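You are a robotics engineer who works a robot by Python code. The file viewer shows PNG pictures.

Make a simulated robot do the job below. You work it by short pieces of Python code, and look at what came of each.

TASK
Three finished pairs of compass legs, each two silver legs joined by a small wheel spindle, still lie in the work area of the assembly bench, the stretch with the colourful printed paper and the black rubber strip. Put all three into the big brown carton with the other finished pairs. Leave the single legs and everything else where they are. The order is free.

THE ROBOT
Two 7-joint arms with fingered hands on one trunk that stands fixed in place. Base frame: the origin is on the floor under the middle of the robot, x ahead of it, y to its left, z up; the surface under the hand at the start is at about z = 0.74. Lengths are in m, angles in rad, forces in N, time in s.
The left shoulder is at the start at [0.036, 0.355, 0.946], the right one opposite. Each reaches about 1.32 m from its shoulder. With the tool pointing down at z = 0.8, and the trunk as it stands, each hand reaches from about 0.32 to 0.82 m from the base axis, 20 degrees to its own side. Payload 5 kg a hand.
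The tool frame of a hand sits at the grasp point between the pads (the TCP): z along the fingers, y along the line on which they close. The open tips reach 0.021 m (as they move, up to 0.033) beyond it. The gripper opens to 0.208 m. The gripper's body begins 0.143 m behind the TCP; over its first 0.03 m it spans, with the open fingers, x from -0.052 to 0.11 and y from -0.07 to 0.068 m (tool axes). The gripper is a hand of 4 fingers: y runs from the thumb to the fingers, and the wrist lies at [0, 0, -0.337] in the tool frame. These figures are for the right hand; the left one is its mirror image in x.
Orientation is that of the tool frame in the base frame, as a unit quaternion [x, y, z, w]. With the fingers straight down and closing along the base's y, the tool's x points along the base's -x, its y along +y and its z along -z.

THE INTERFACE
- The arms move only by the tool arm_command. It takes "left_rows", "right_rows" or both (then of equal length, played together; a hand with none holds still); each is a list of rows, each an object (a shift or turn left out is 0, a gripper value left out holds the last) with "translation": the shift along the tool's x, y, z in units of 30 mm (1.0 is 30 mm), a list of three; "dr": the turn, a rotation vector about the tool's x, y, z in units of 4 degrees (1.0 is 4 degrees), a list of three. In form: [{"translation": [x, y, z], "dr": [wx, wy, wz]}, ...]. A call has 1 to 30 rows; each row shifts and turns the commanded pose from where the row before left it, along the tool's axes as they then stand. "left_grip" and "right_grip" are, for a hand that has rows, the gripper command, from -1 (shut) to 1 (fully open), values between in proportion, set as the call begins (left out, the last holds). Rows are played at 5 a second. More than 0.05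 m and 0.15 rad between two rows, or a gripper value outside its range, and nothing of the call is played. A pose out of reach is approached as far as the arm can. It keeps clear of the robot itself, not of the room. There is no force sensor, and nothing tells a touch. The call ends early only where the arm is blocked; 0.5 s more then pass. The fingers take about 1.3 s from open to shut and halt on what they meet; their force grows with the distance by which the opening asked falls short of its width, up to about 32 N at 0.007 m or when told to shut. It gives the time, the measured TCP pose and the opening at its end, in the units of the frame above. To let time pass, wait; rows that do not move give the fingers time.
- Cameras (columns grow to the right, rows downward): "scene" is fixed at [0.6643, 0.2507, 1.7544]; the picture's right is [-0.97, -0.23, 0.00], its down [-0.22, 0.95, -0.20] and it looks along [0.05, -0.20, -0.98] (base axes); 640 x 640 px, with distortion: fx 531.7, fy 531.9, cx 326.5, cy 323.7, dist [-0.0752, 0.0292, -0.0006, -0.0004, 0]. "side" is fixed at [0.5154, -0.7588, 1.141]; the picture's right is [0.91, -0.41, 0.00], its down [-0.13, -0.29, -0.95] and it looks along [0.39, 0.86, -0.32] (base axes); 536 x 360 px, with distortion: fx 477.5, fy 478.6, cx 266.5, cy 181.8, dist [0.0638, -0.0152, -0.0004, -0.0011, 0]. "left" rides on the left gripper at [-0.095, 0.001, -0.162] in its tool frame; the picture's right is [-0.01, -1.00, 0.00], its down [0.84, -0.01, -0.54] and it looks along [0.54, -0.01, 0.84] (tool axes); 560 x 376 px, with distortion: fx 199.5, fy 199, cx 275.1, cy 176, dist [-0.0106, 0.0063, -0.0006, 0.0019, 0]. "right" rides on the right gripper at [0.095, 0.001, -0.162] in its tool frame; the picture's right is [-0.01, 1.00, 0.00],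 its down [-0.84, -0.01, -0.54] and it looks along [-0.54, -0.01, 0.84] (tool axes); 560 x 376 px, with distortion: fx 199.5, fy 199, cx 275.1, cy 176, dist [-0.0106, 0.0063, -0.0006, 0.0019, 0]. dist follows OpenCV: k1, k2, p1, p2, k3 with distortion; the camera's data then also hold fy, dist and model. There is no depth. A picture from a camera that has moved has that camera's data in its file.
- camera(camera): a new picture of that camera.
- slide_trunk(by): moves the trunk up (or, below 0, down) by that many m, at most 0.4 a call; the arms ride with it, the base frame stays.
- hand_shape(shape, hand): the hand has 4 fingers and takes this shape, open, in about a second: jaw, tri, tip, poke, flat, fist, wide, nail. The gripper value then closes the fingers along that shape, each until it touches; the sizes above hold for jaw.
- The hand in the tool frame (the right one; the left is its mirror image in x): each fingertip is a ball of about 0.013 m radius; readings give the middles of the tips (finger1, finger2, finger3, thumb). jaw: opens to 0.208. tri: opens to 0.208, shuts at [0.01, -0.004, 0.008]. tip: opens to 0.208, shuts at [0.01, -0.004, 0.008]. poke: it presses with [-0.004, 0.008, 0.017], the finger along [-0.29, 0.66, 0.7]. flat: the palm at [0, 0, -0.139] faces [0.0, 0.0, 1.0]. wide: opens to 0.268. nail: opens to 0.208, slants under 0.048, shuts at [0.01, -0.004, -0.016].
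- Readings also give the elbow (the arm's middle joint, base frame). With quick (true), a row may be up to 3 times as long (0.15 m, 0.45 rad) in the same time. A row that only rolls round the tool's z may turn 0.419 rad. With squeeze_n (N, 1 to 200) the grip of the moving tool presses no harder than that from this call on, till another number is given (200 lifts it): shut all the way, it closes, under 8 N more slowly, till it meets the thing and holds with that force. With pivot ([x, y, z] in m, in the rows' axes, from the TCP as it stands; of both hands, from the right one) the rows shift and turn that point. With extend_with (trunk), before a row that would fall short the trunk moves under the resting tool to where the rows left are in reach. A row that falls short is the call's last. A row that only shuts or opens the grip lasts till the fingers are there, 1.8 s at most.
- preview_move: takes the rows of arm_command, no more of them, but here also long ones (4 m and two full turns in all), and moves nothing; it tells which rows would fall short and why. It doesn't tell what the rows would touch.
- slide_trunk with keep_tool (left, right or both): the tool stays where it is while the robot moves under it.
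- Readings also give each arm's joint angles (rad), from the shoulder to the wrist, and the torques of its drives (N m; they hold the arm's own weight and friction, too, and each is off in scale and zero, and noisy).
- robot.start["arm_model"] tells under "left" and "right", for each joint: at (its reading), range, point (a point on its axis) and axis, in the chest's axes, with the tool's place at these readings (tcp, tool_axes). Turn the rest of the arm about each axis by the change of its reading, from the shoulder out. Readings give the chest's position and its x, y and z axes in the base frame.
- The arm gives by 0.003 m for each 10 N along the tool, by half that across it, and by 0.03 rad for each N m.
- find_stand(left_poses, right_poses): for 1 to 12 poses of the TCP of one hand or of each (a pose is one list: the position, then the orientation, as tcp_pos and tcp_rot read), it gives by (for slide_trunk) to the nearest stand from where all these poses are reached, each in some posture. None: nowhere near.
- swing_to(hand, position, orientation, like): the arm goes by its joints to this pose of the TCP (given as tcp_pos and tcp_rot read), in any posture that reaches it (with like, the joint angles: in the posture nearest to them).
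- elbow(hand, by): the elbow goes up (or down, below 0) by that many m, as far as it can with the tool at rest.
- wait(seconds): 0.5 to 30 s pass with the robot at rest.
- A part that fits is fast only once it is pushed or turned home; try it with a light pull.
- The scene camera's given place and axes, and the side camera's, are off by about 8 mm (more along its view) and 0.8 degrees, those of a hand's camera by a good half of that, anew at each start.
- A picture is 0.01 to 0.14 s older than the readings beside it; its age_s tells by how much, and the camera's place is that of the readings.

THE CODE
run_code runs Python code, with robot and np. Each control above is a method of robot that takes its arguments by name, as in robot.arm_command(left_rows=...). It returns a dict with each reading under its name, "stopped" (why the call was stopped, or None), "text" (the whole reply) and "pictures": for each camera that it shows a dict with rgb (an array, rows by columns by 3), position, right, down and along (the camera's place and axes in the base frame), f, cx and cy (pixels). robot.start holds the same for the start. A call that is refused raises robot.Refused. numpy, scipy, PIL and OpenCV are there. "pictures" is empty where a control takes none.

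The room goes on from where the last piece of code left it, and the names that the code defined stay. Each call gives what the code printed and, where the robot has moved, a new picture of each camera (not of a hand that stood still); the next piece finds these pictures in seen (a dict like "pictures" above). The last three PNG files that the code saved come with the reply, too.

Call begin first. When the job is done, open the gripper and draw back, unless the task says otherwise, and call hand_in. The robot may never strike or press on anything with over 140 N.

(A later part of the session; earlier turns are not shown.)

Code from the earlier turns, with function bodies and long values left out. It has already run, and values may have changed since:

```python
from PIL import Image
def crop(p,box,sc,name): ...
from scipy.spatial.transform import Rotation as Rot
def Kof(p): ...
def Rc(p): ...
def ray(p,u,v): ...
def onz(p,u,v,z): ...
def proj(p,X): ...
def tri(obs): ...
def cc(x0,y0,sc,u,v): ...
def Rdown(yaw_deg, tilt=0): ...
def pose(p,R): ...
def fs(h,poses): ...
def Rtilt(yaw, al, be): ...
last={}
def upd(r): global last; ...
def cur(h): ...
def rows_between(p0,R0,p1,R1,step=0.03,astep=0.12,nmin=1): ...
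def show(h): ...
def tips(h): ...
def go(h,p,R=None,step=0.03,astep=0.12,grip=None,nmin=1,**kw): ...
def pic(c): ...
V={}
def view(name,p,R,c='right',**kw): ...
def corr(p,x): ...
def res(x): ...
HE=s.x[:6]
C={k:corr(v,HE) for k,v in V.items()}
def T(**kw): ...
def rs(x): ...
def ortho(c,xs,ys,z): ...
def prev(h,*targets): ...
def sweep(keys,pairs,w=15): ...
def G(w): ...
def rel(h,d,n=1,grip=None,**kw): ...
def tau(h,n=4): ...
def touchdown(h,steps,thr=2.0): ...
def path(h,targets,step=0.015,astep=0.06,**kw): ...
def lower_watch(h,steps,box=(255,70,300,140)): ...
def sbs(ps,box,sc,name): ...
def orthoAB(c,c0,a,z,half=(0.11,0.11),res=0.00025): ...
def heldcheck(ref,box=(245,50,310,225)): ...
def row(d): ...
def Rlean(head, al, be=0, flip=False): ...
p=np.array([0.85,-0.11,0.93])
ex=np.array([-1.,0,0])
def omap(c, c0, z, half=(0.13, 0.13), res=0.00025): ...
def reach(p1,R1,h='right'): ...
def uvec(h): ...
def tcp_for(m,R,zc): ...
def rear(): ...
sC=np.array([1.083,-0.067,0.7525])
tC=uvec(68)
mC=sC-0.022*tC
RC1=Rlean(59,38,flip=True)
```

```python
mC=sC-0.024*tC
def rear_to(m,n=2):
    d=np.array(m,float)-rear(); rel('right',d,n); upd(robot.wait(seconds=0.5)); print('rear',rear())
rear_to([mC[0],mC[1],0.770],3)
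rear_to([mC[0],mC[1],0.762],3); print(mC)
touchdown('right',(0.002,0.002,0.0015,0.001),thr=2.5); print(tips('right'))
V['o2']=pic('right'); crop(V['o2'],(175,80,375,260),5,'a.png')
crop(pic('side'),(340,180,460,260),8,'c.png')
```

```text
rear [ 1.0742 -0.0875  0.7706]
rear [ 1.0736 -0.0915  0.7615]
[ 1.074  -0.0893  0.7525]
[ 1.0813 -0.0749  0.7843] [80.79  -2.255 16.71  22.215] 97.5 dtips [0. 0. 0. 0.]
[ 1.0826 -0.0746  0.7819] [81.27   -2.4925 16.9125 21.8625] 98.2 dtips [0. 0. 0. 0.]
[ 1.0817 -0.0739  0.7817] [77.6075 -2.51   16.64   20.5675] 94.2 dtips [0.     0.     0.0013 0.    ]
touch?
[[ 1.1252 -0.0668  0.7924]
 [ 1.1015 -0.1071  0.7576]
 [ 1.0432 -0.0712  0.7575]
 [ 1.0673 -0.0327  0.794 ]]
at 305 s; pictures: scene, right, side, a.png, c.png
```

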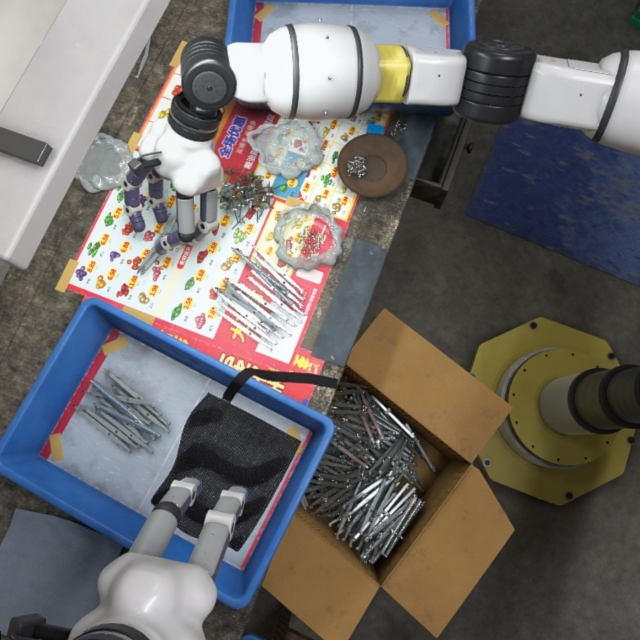

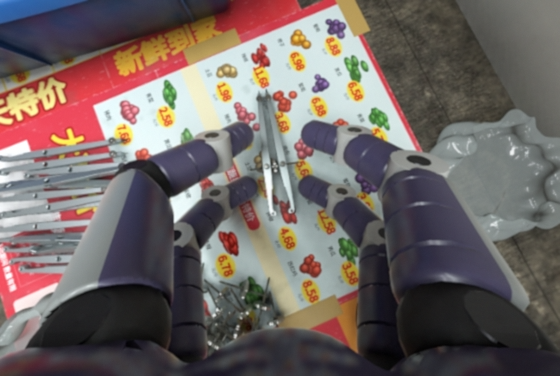

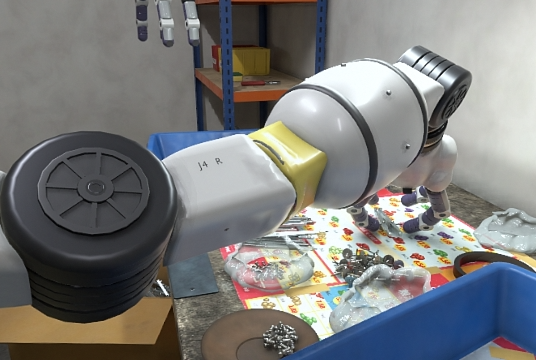

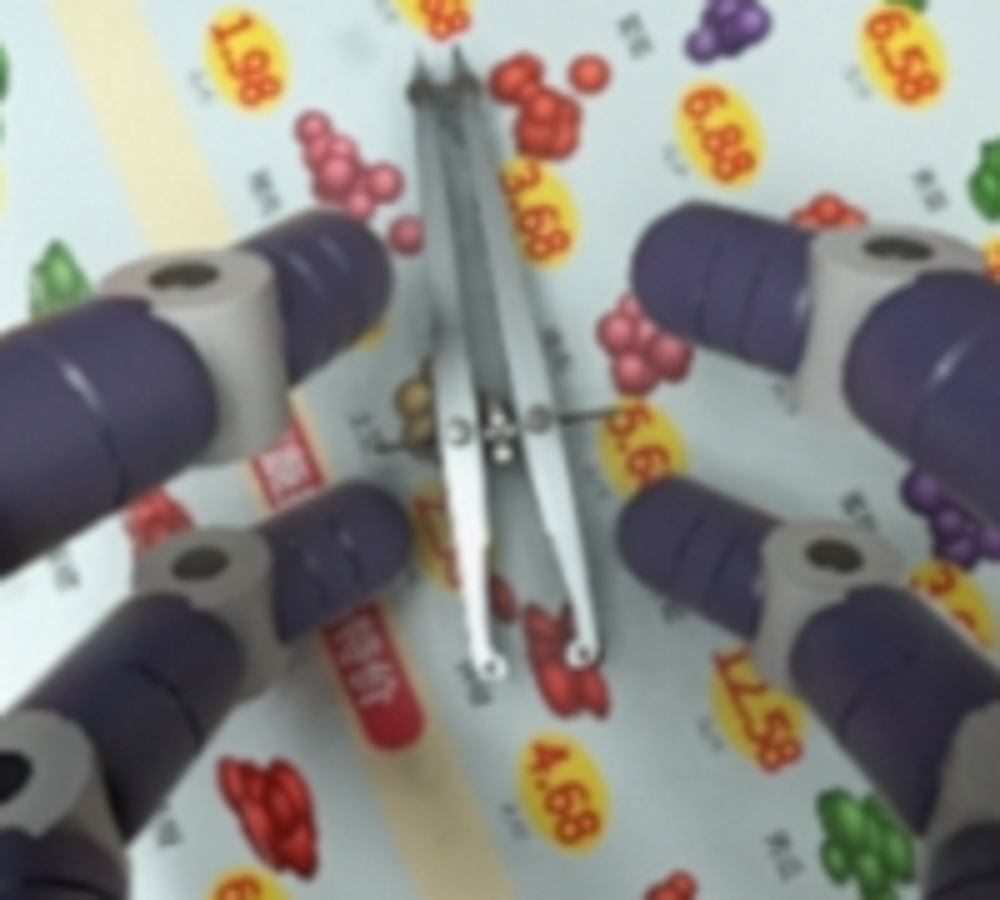

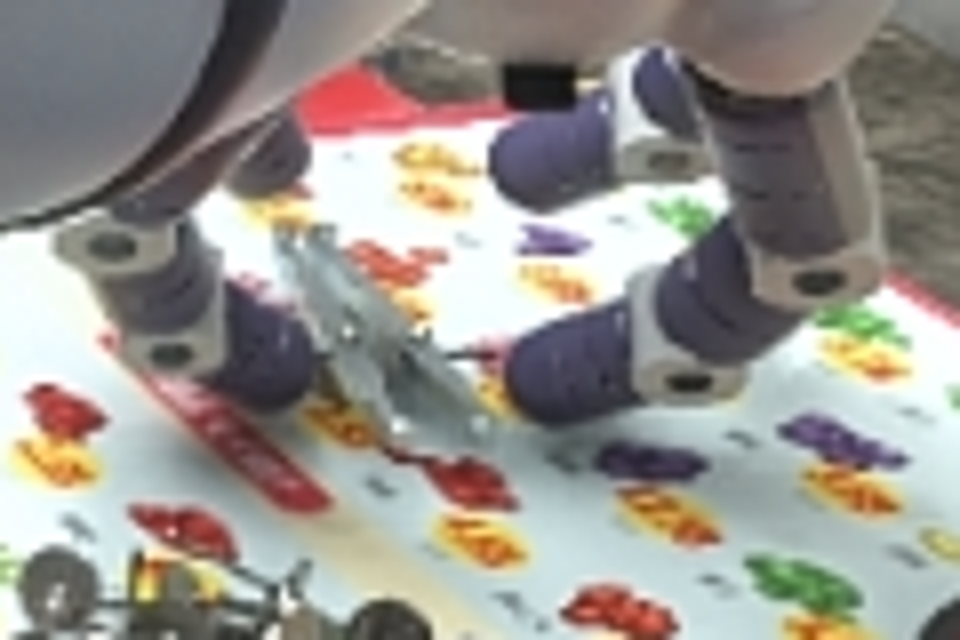

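```python
rel('right',(0,0,0.0015),1); print(tau('right',2),rear())
r=upd(robot.arm_command(right_rows=[{}]*6,right_grip=-1,squeeze_n=4)); upd(robot.wait(seconds=1)); print(last['right_opening'],last['right_fingertips'],rear())
V['o3']=pic('right'); crop(V['o3'],(175,80,375,260),5,'a.png')
crop(pic('side'),(340,180,460,260),8,'c.png')
```

```text
[81.01  -2.04  18.605 21.32   2.245  2.4    0.335] [ 1.0722 -0.0893  0.7584]
0.007 [[0.0288, 0.0115, 0.0083], [-0.029, 0.025, 0.0078], [-0.0295, -0.0242, 0.0074], [0.029, -0.0099, 0.0079]] [ 1.0724 -0.0899  0.7579]
at 316 s; pictures: scene, right, side, a.png, c.png
```

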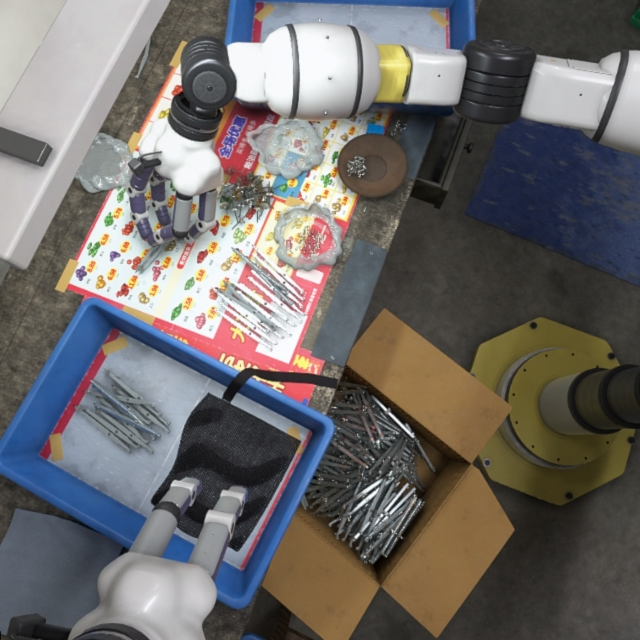

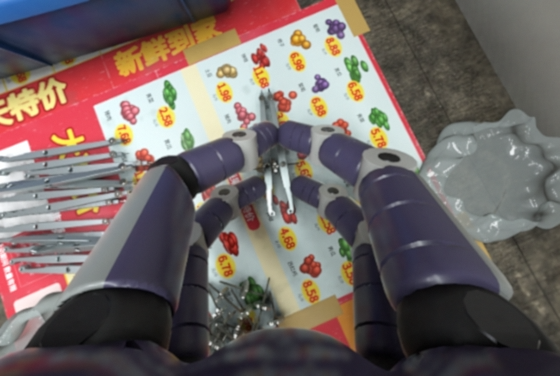

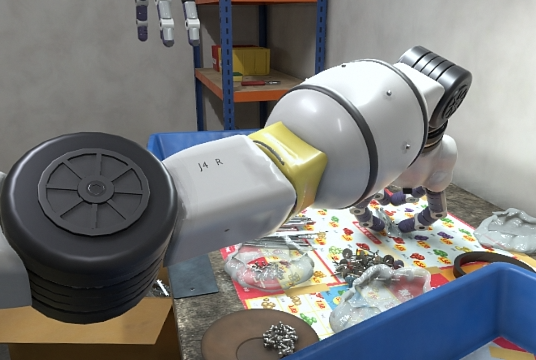

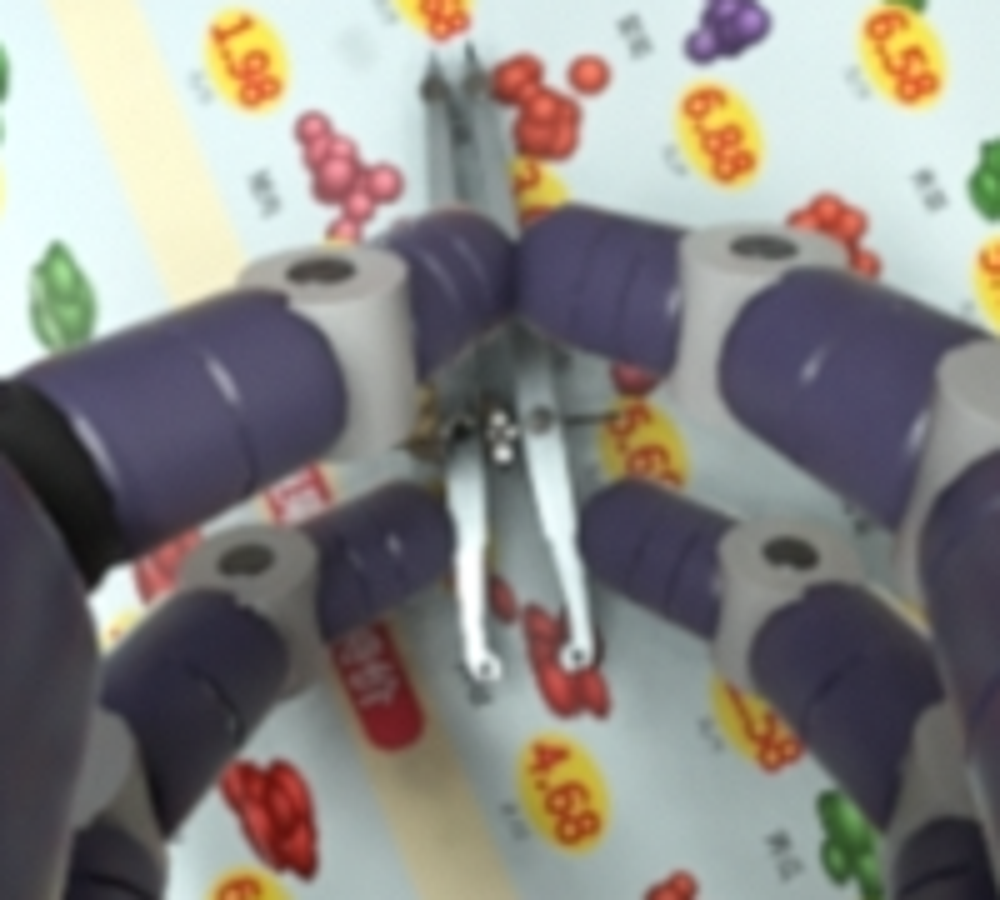

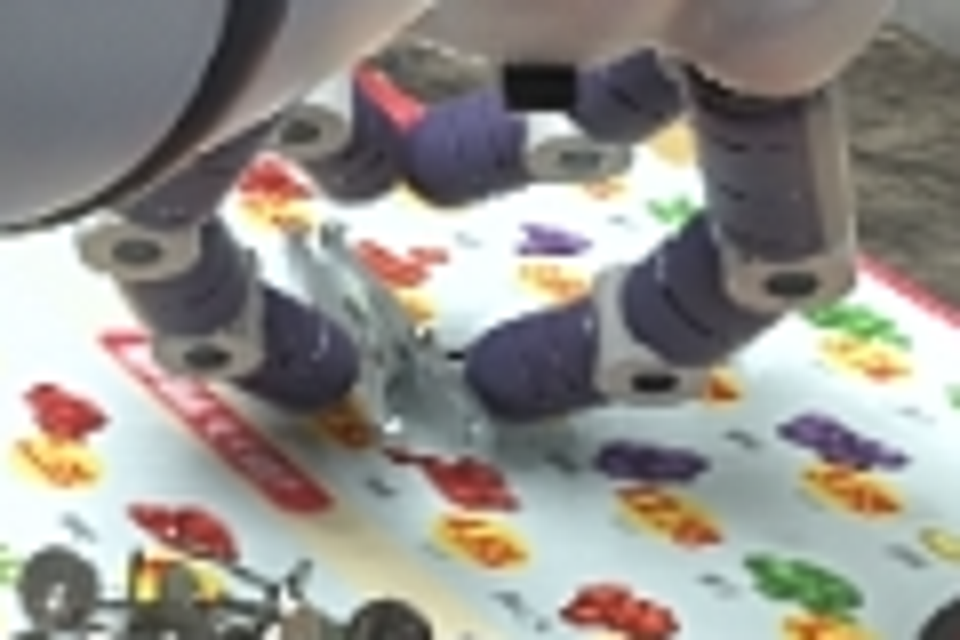

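```python
def glide(m0,h0,a0,m1,h1,a1,zc,n):
    # relative motion of the rear pinch point; rows from nominal poses
    ps=[];Rs=[]
    for k in range(n+1):
        u=k/n; R=Rlean(h0+(h1-h0)*u,a0+(a1-a0)*u,flip=True); Rs.append(R); ps.append(tcp_for(np.array(m0)+(np.array(m1)-np.array(m0))*u,R,zc))
    rows=[]
    for k in range(n): rows+=rows_between(ps[k],Rs[k],ps[k+1],Rs[k+1],1,10)
    r=upd(robot.arm_command(right_rows=rows)); upd(robot.wait(seconds=0.5))
    print('rear',rear(),r['stopped'],'short' in r['text'],np.array(last['right_fingertips'])[:,1],last['right_joint angles'])
rel('right',(0,0,0.002),1)
m0=rear(); m0[2]=0.760
mT=np.array([0.997,-0.052,0.760]); 
glide(m0,59,38,m0+(mT-m0)/3,43,38,0.008,14)
V['o4']=pic('right'); crop(V['o4'],(175,80,375,260),4,'a.png')
f=np.array(last['right_fingertips'])
if f[1,1]-f[2,1]>0.043:
    glide(m0+(mT-m0)/3,43,38,m0+(mT-m0)*2/3,27,38,0.008,14)
V['o5']=pic('right'); crop(V['o5'],(175,80,375,260),4,'b.png')
```

```text
rear [ 1.048  -0.0782  0.7598] None False [ 0.0115  0.0209 -0.0193 -0.0099] [1.337, 0.236, -1.004, 0.99, 1.166, -1.178, 1.428]
at 323 s; pictures: scene, right, side, a.png, b.png
```

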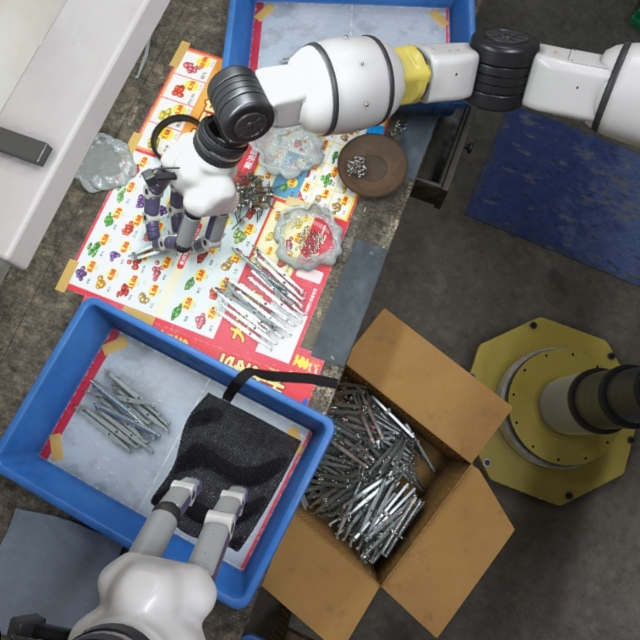

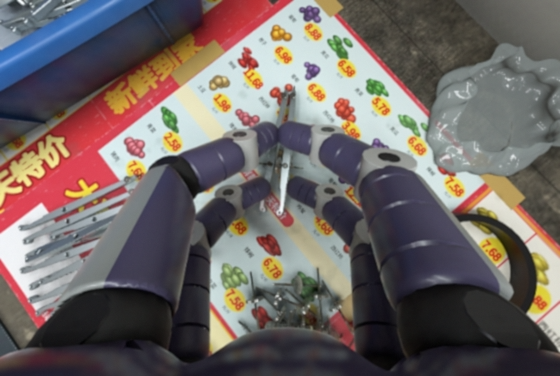

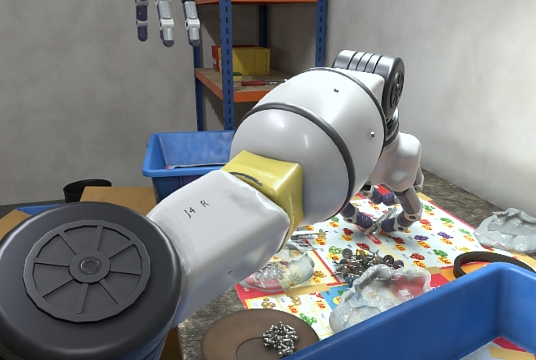

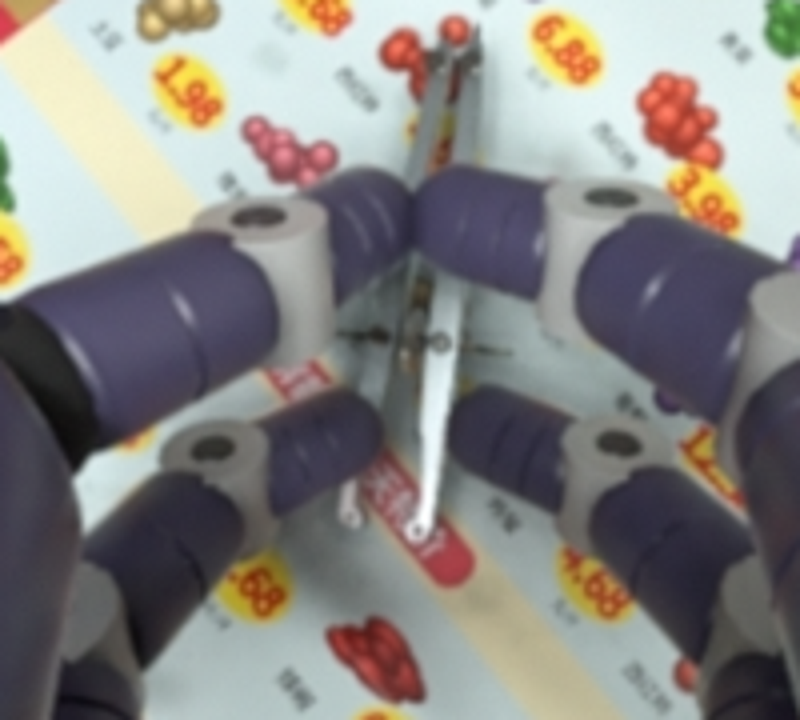

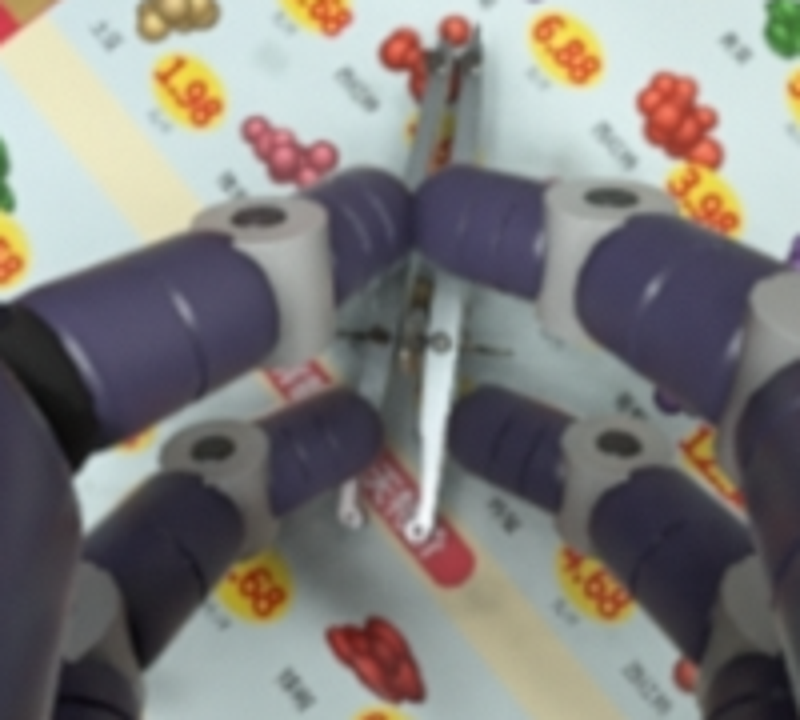

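```python
r=upd(robot.arm_command(right_rows=[{}]*2,right_grip=-1,squeeze_n=2))
m1=rear(); m1[2]=0.760; mT=np.array([1.0,-0.068,0.760])
glide(m1,43,38,(m1+mT)/2,35,38,0.008,10)
V['o5']=pic('right'); crop(V['o5'],(175,80,375,260),4,'a.png')
f=np.array(last['right_fingertips'])
if f[1,1]-f[2,1]>0.034:
    glide((m1+mT)/2,35,38,mT,27,38,0.008,10)
V['o6']=pic('right'); crop(V['o6'],(175,80,375,260),4,'b.png')
crop(pic('side'),(320,180,440,280),8,'c.png')
```

```text
rear [ 1.0248 -0.0747  0.7597] None False [ 0.0127  0.0232 -0.0167 -0.0102] [1.311, 0.278, -1.037, 1.154, 1.049, -1.199, 1.702]
rear [ 1.0013 -0.0696  0.7596] None False [ 0.0127  0.0232 -0.0167 -0.0102] [1.304, 0.3, -1.073, 1.278, 0.942, -1.243, 1.948]
at 329 s; pictures: scene, right, side, a.png, b.png, c.png
```

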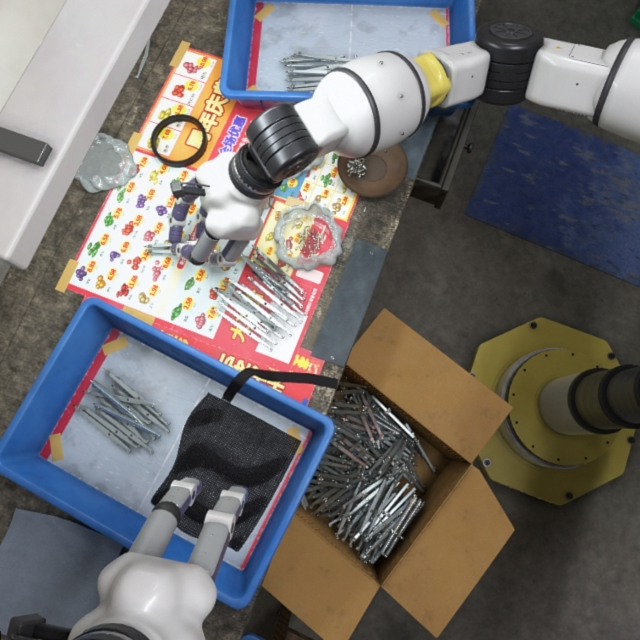

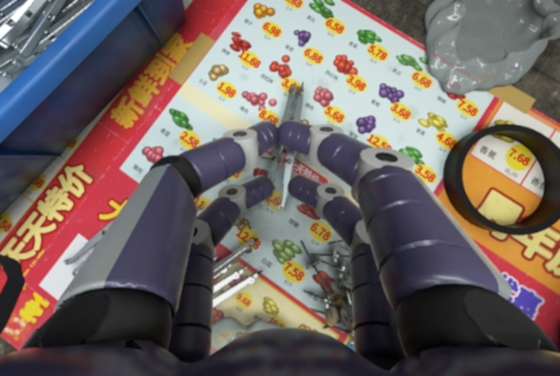

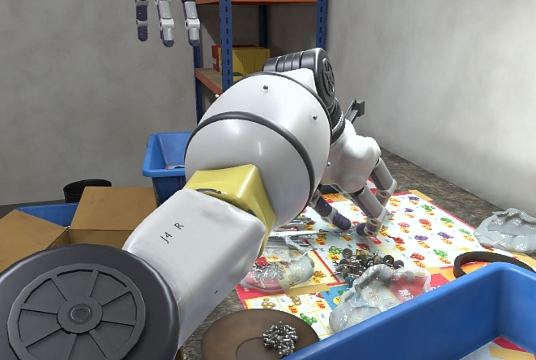

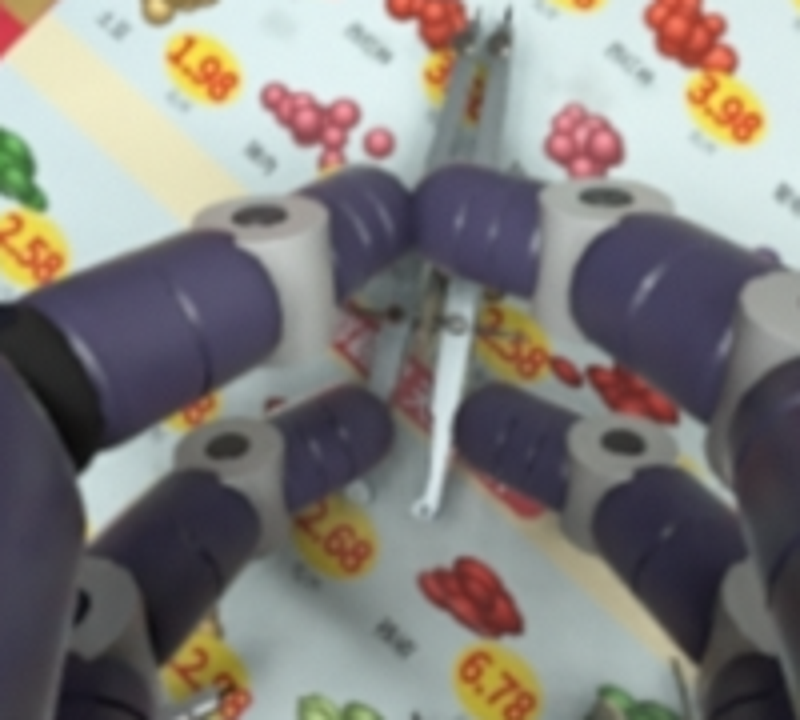

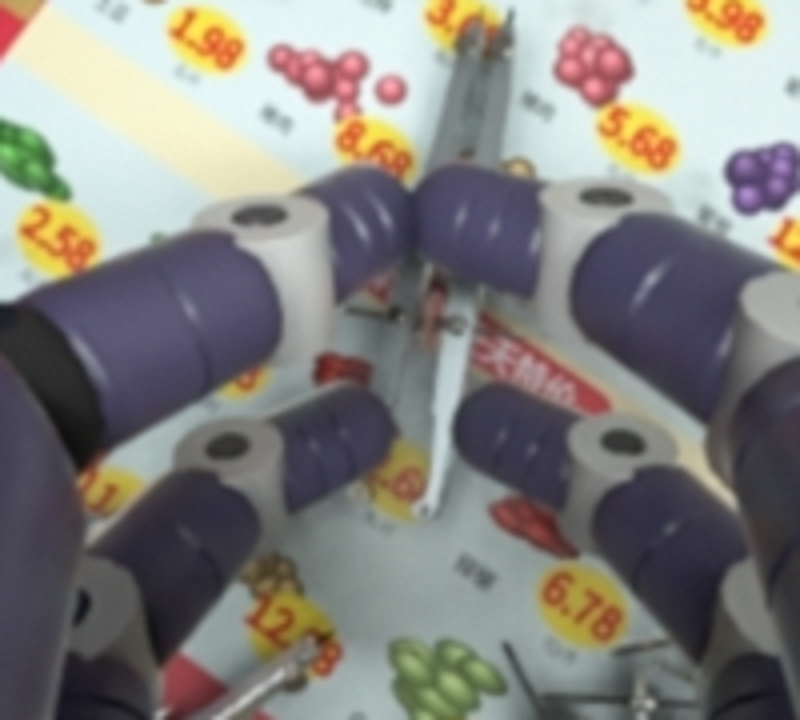

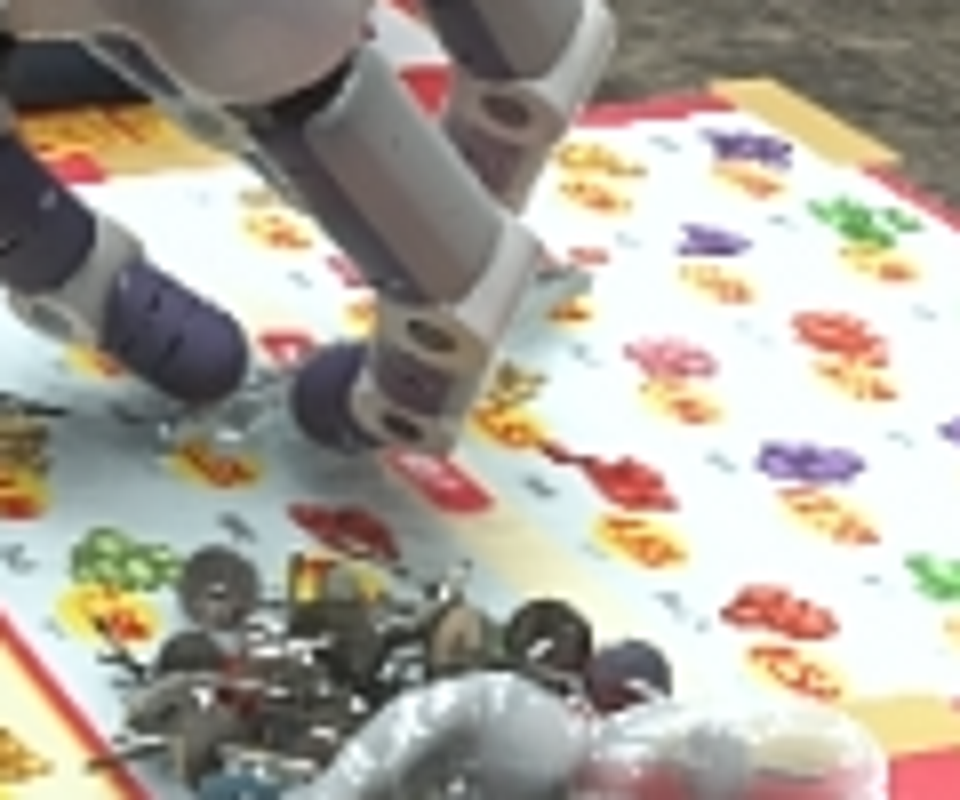

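```python
r=upd(robot.arm_command(right_rows=[{}]*6,right_grip=G(0.042)))
rel('right',(0,0,0.03),5); rel('right',(0,0,0.05),3)
r=upd(robot.hand_shape(shape='nail',hand='right'))
r=upd(robot.arm_command(right_rows=[{}]*6,right_grip=G(0.046),squeeze_n=200))
RC2=Rlean(16,22,flip=True)
print(reach(tcp_for([1.048,-0.06,0.757],RC2,-0.016),RC2))
view('p1',tcp_for([1.0,-0.07,0.82],RC2,-0.016),RC2,step=0.015,astep=0.08); C['p1']=corr(V['p1'],HE)
view('p2',tcp_for([1.045,-0.06,0.80],RC2,-0.016),RC2,step=0.015); C['p2']=corr(V['p2'],HE)
sC=np.array([1.028,-0.065,0.7535]); tC=uvec(16)
Image.fromarray(orthoAB(C['p1'],sC,-tC,0.7535)).save('a.png')
Image.fromarray(orthoAB(C['p2'],sC,-tC,0.7535)).save('b.png')
crop(pic('side'),(320,170,450,280),7,'c.png')
```

```text
ok
right t 340.5 p [ 1.0329 -0.0608  0.8166] z [ 0.363   0.0992 -0.9265] y [ 0.2683 -0.9633  0.0019] open 0.0468 stopped None
   q [1.485, 0.065, -1.08, 0.829, 1.004, -1.492, 1.965] elbow [0.5347, -0.355, 1.0173] tau [77.53, -1.92, 20.05, 15.5, -0.19, 1.76, 0.32]
right t 342.2 p [ 1.0767 -0.051   0.7959] z [ 0.3543  0.1034 -0.9294] y [ 0.2764 -0.961  -0.0016] open 0.0468 stopped None
   q [1.541, -0.091, -1.061, 0.457, 1.005, -1.374, 1.784] elbow [0.5296, -0.2757, 1.0447] tau [79.62, -1.12, 12.84, 19.15, 0.08, 1.84, 0.39]
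at 342 s; pictures: scene, right, side, a.png, b.png, c.png
```

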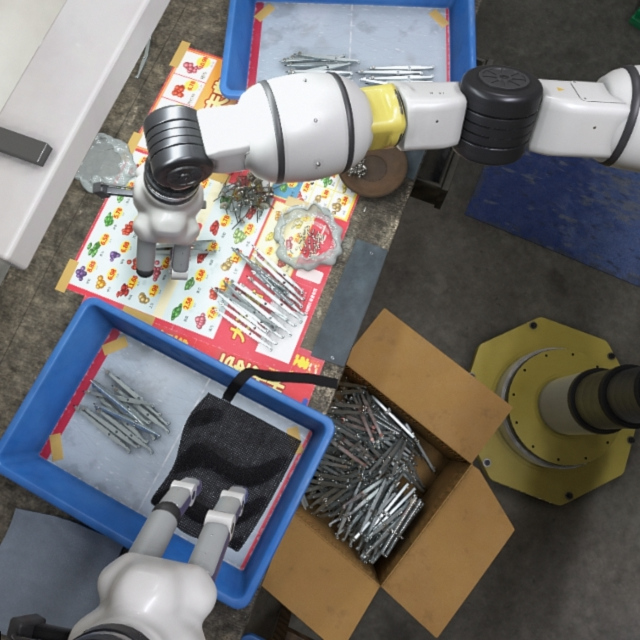

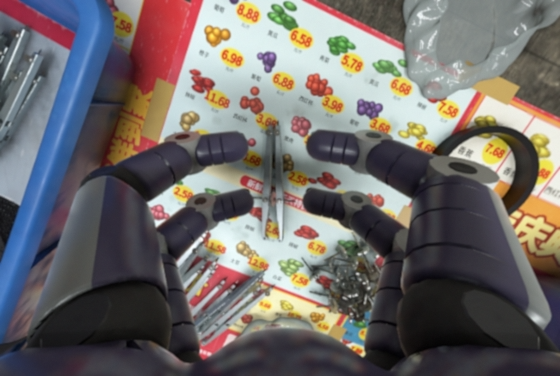

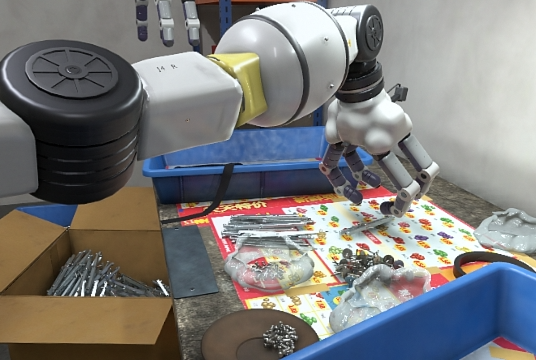

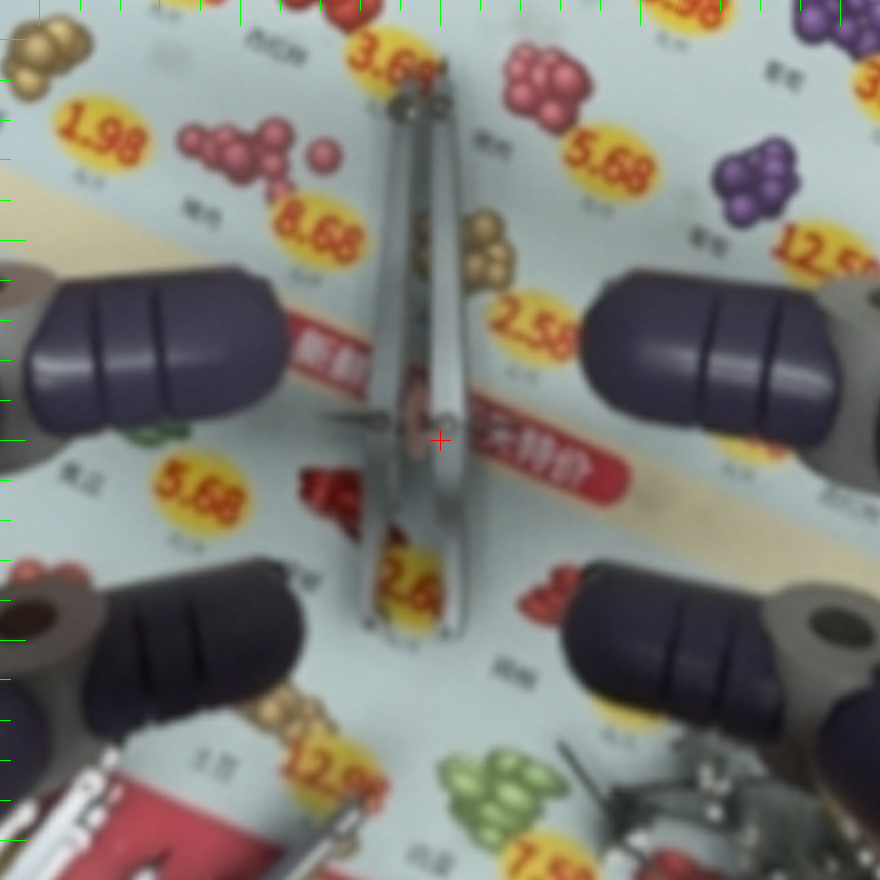

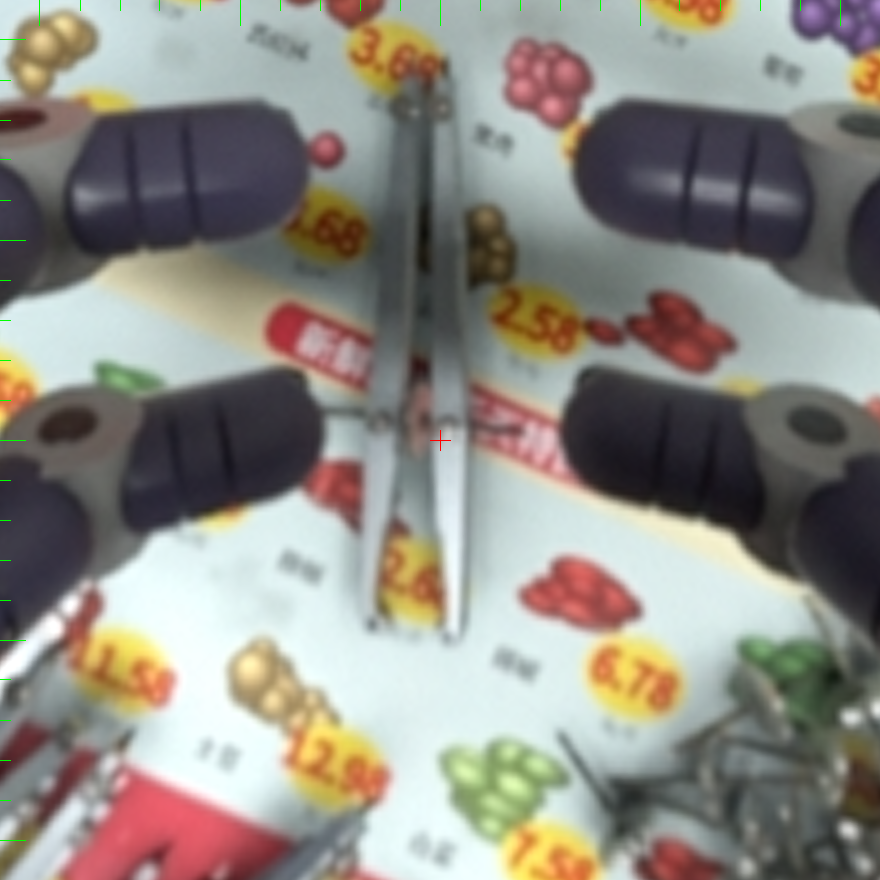

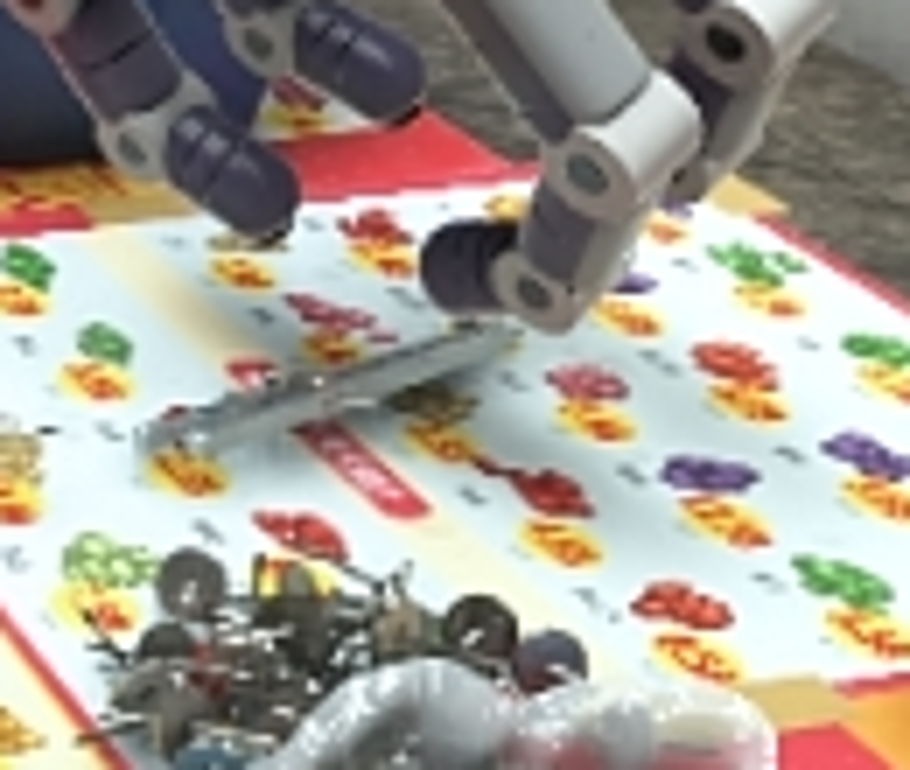

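```python
tC=uvec(16); lC=np.array([-tC[1],tC[0],0])
sC=np.array([1.028,-0.065,0.7535])+0.005*tC+0.003*lC
mL=sC-0.021*tC
go('right',tcp_for([mL[0],mL[1],0.80],RC2,-0.016),RC2,step=0.015,grip=-1,squeeze_n=5); upd(robot.wait(seconds=1.5))
rear_to([mL[0],mL[1],0.785],3)
rear_to([mL[0],mL[1],0.779],2); print(mL)
rel('right',(0,0,0.7705-rear()[2]),8); print(tau('right',2),rear())
V['q1']=pic('right'); crop(V['q1'],(200,90,350,260),6,'a.png')
crop(pic('side'),(320,170,450,280),7,'c.png')
```

```text
rear [ 1.0107 -0.0656  0.7849]
rear [ 1.0117 -0.0669  0.7763]
[ 1.0118 -0.0665  0.7535]
[80.045 -3.375 20.095 16.335 -0.215  1.95   0.305] [ 1.0124 -0.0674  0.772 ]
at 351 s; pictures: scene, right, side, a.png, c.png
```

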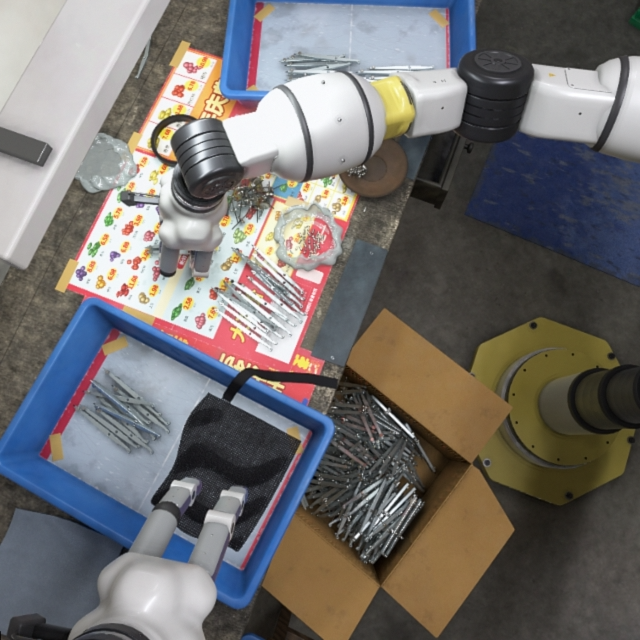

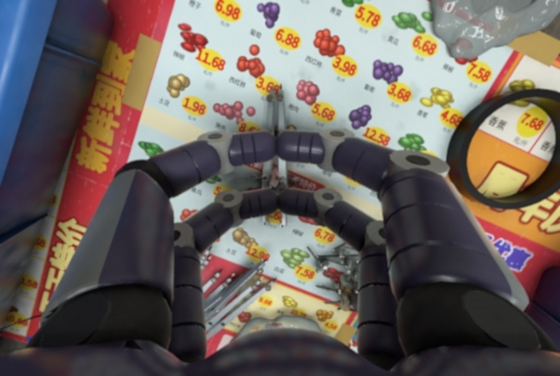

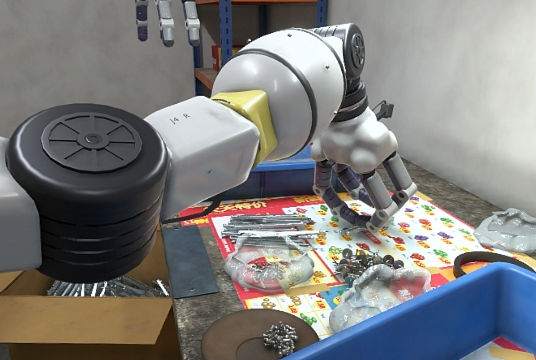

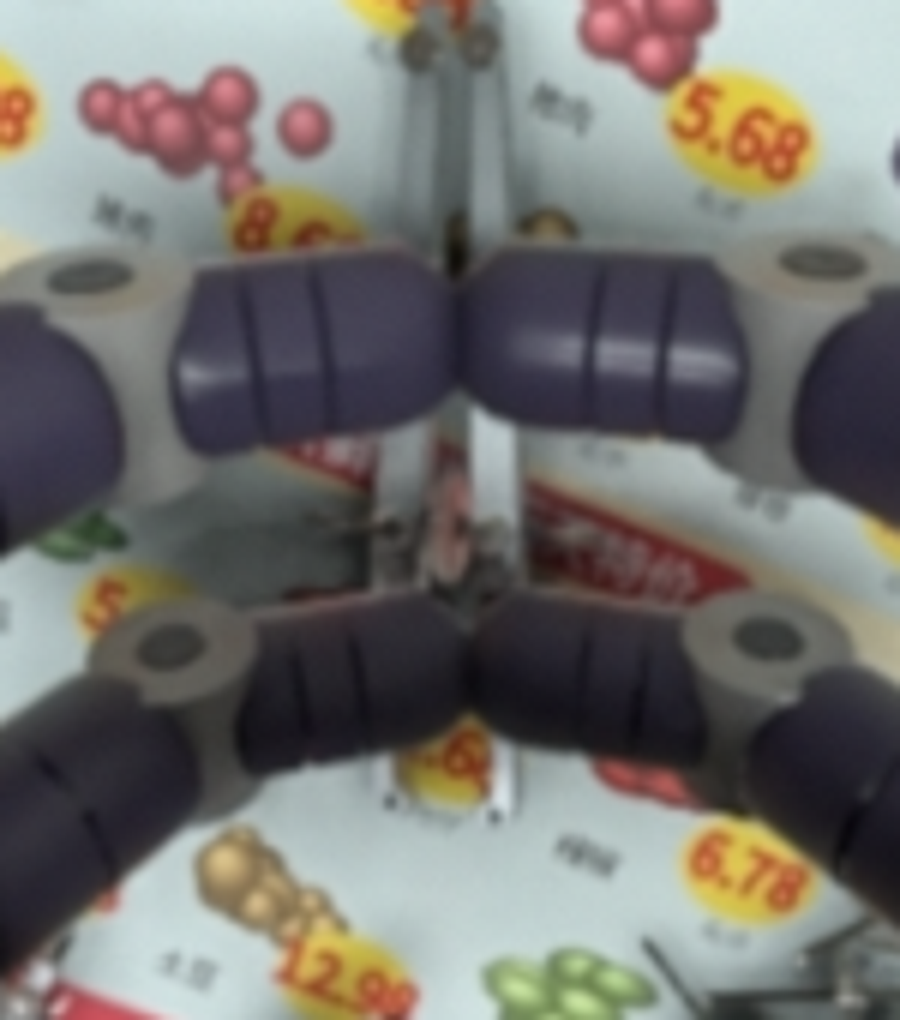

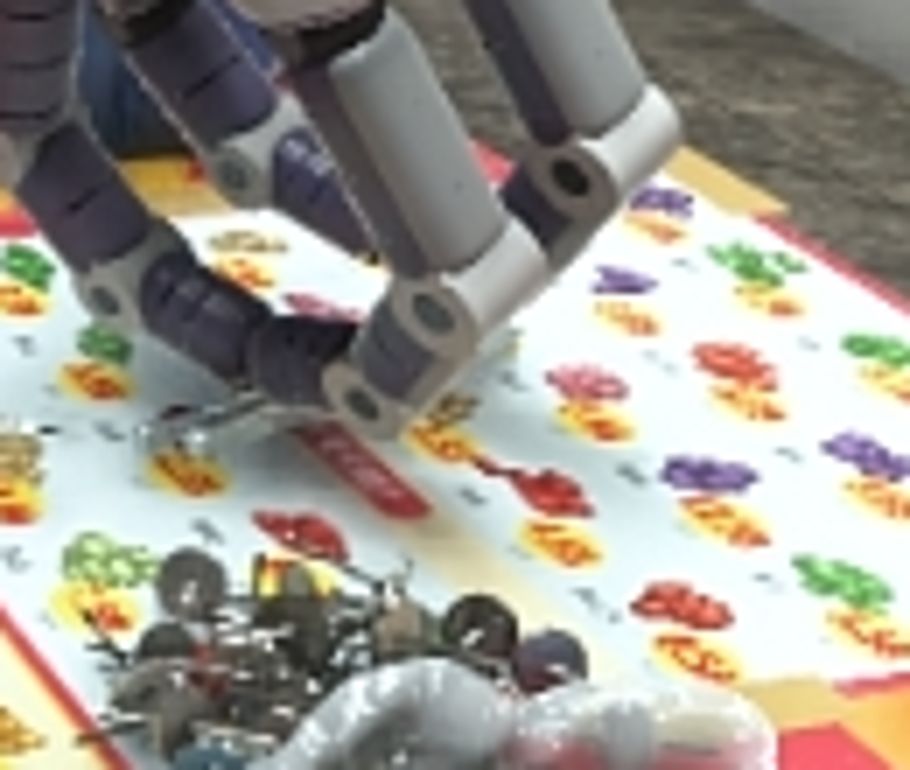

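```python
rel('right',np.array([0,0,-0.0025])+0.001*lC,5); print(tau('right',2),rear())
V['q2']=pic('right'); crop(V['q2'],(200,90,350,260),6,'a.png')
```

```text
[78.46  -1.605 19.985 16.245 -0.21   1.82   0.3  ] [ 1.0122 -0.065   0.7701]
at 353 s; pictures: scene, side, a.png
```

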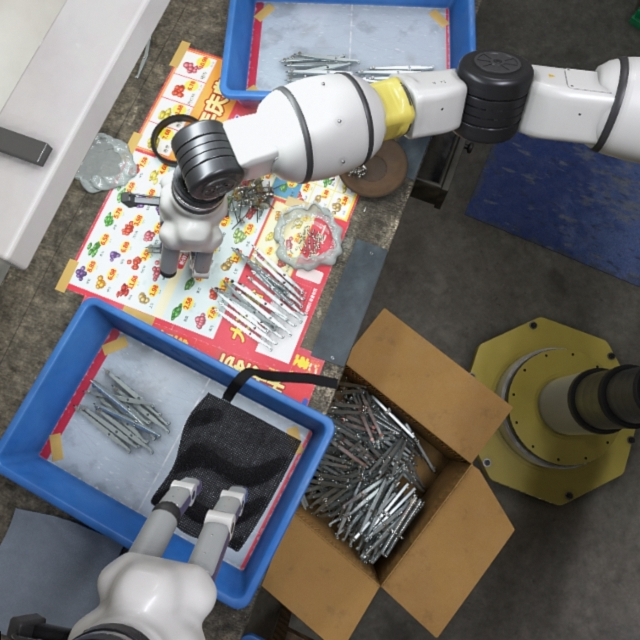

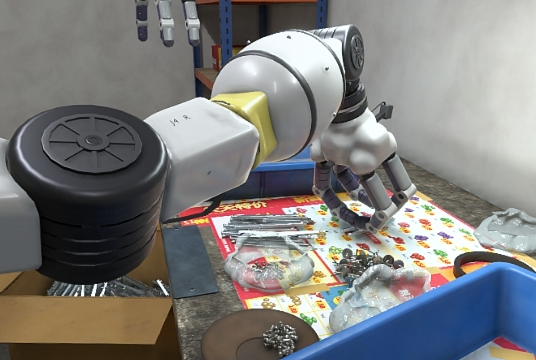

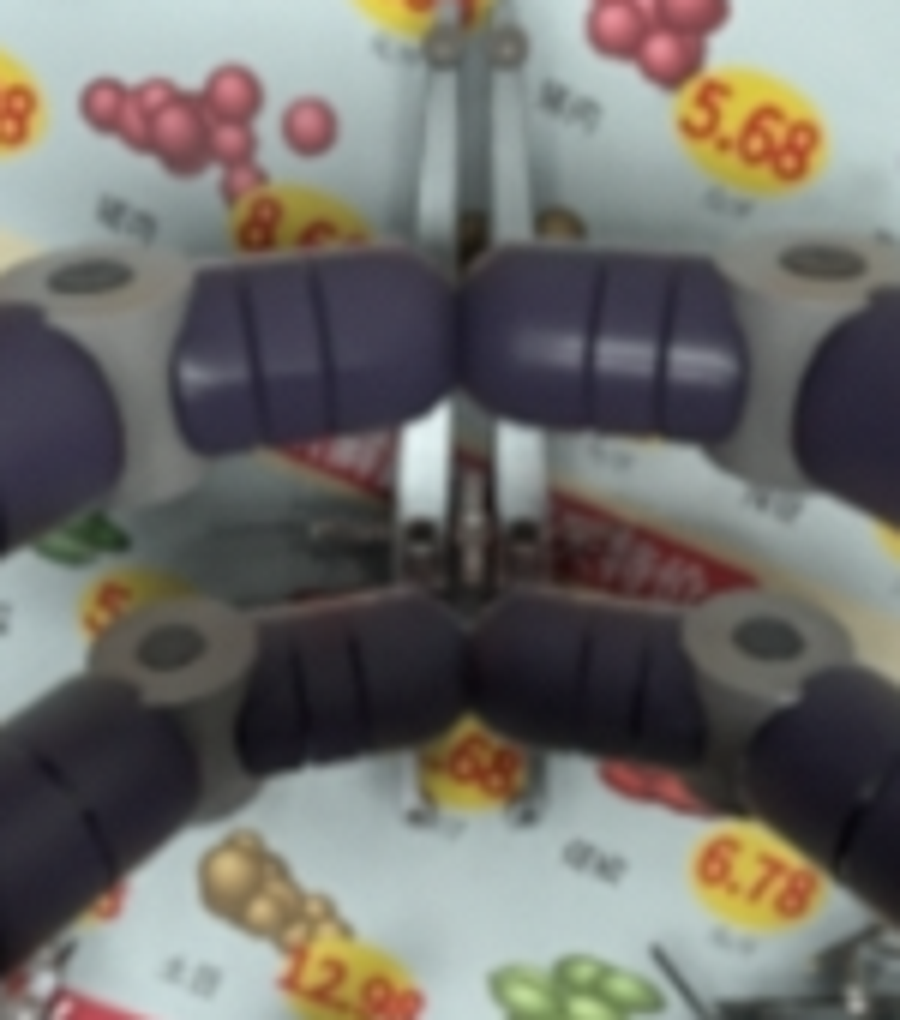

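```python
rel('right',(0,0,0.006),8); rel('right',(0,0,0.02),3)
r=upd(robot.arm_command(right_rows=[{}]*5,right_grip=G(0.038),squeeze_n=200))
RC3=Rlean(16,23,flip=True)
mG=sC+0.022*tC
print(reach(tcp_for([mG[0],mG[1],0.755],RC3,-0.016),RC3))
view('q3',tcp_for([mG[0],mG[1],0.785],RC3,-0.016),RC3,step=0.01); C['q3']=corr(V['q3'],HE); print(rear(),mG)
Image.fromarray(orthoAB(C['q3'],sC,-tC,0.7535)).save('a.png')
```

```text
ok
right t 359.6 p [ 1.0846 -0.0467  0.7815] z [ 0.3745  0.1094 -0.9208] y [ 0.2734 -0.9619 -0.0031] open 0.0368 stopped None
   q [1.541, -0.103, -1.079, 0.428, 1.016, -1.33, 1.777] elbow [0.5308, -0.2713, 1.0367] tau [80.4, -0.48, 12.54, 17.23, 0.28, 2.11, 0.11]
[ 1.0535 -0.056   0.7839] [ 1.0531 -0.0547  0.7535]
at 360 s; pictures: scene, right, side, a.png
```

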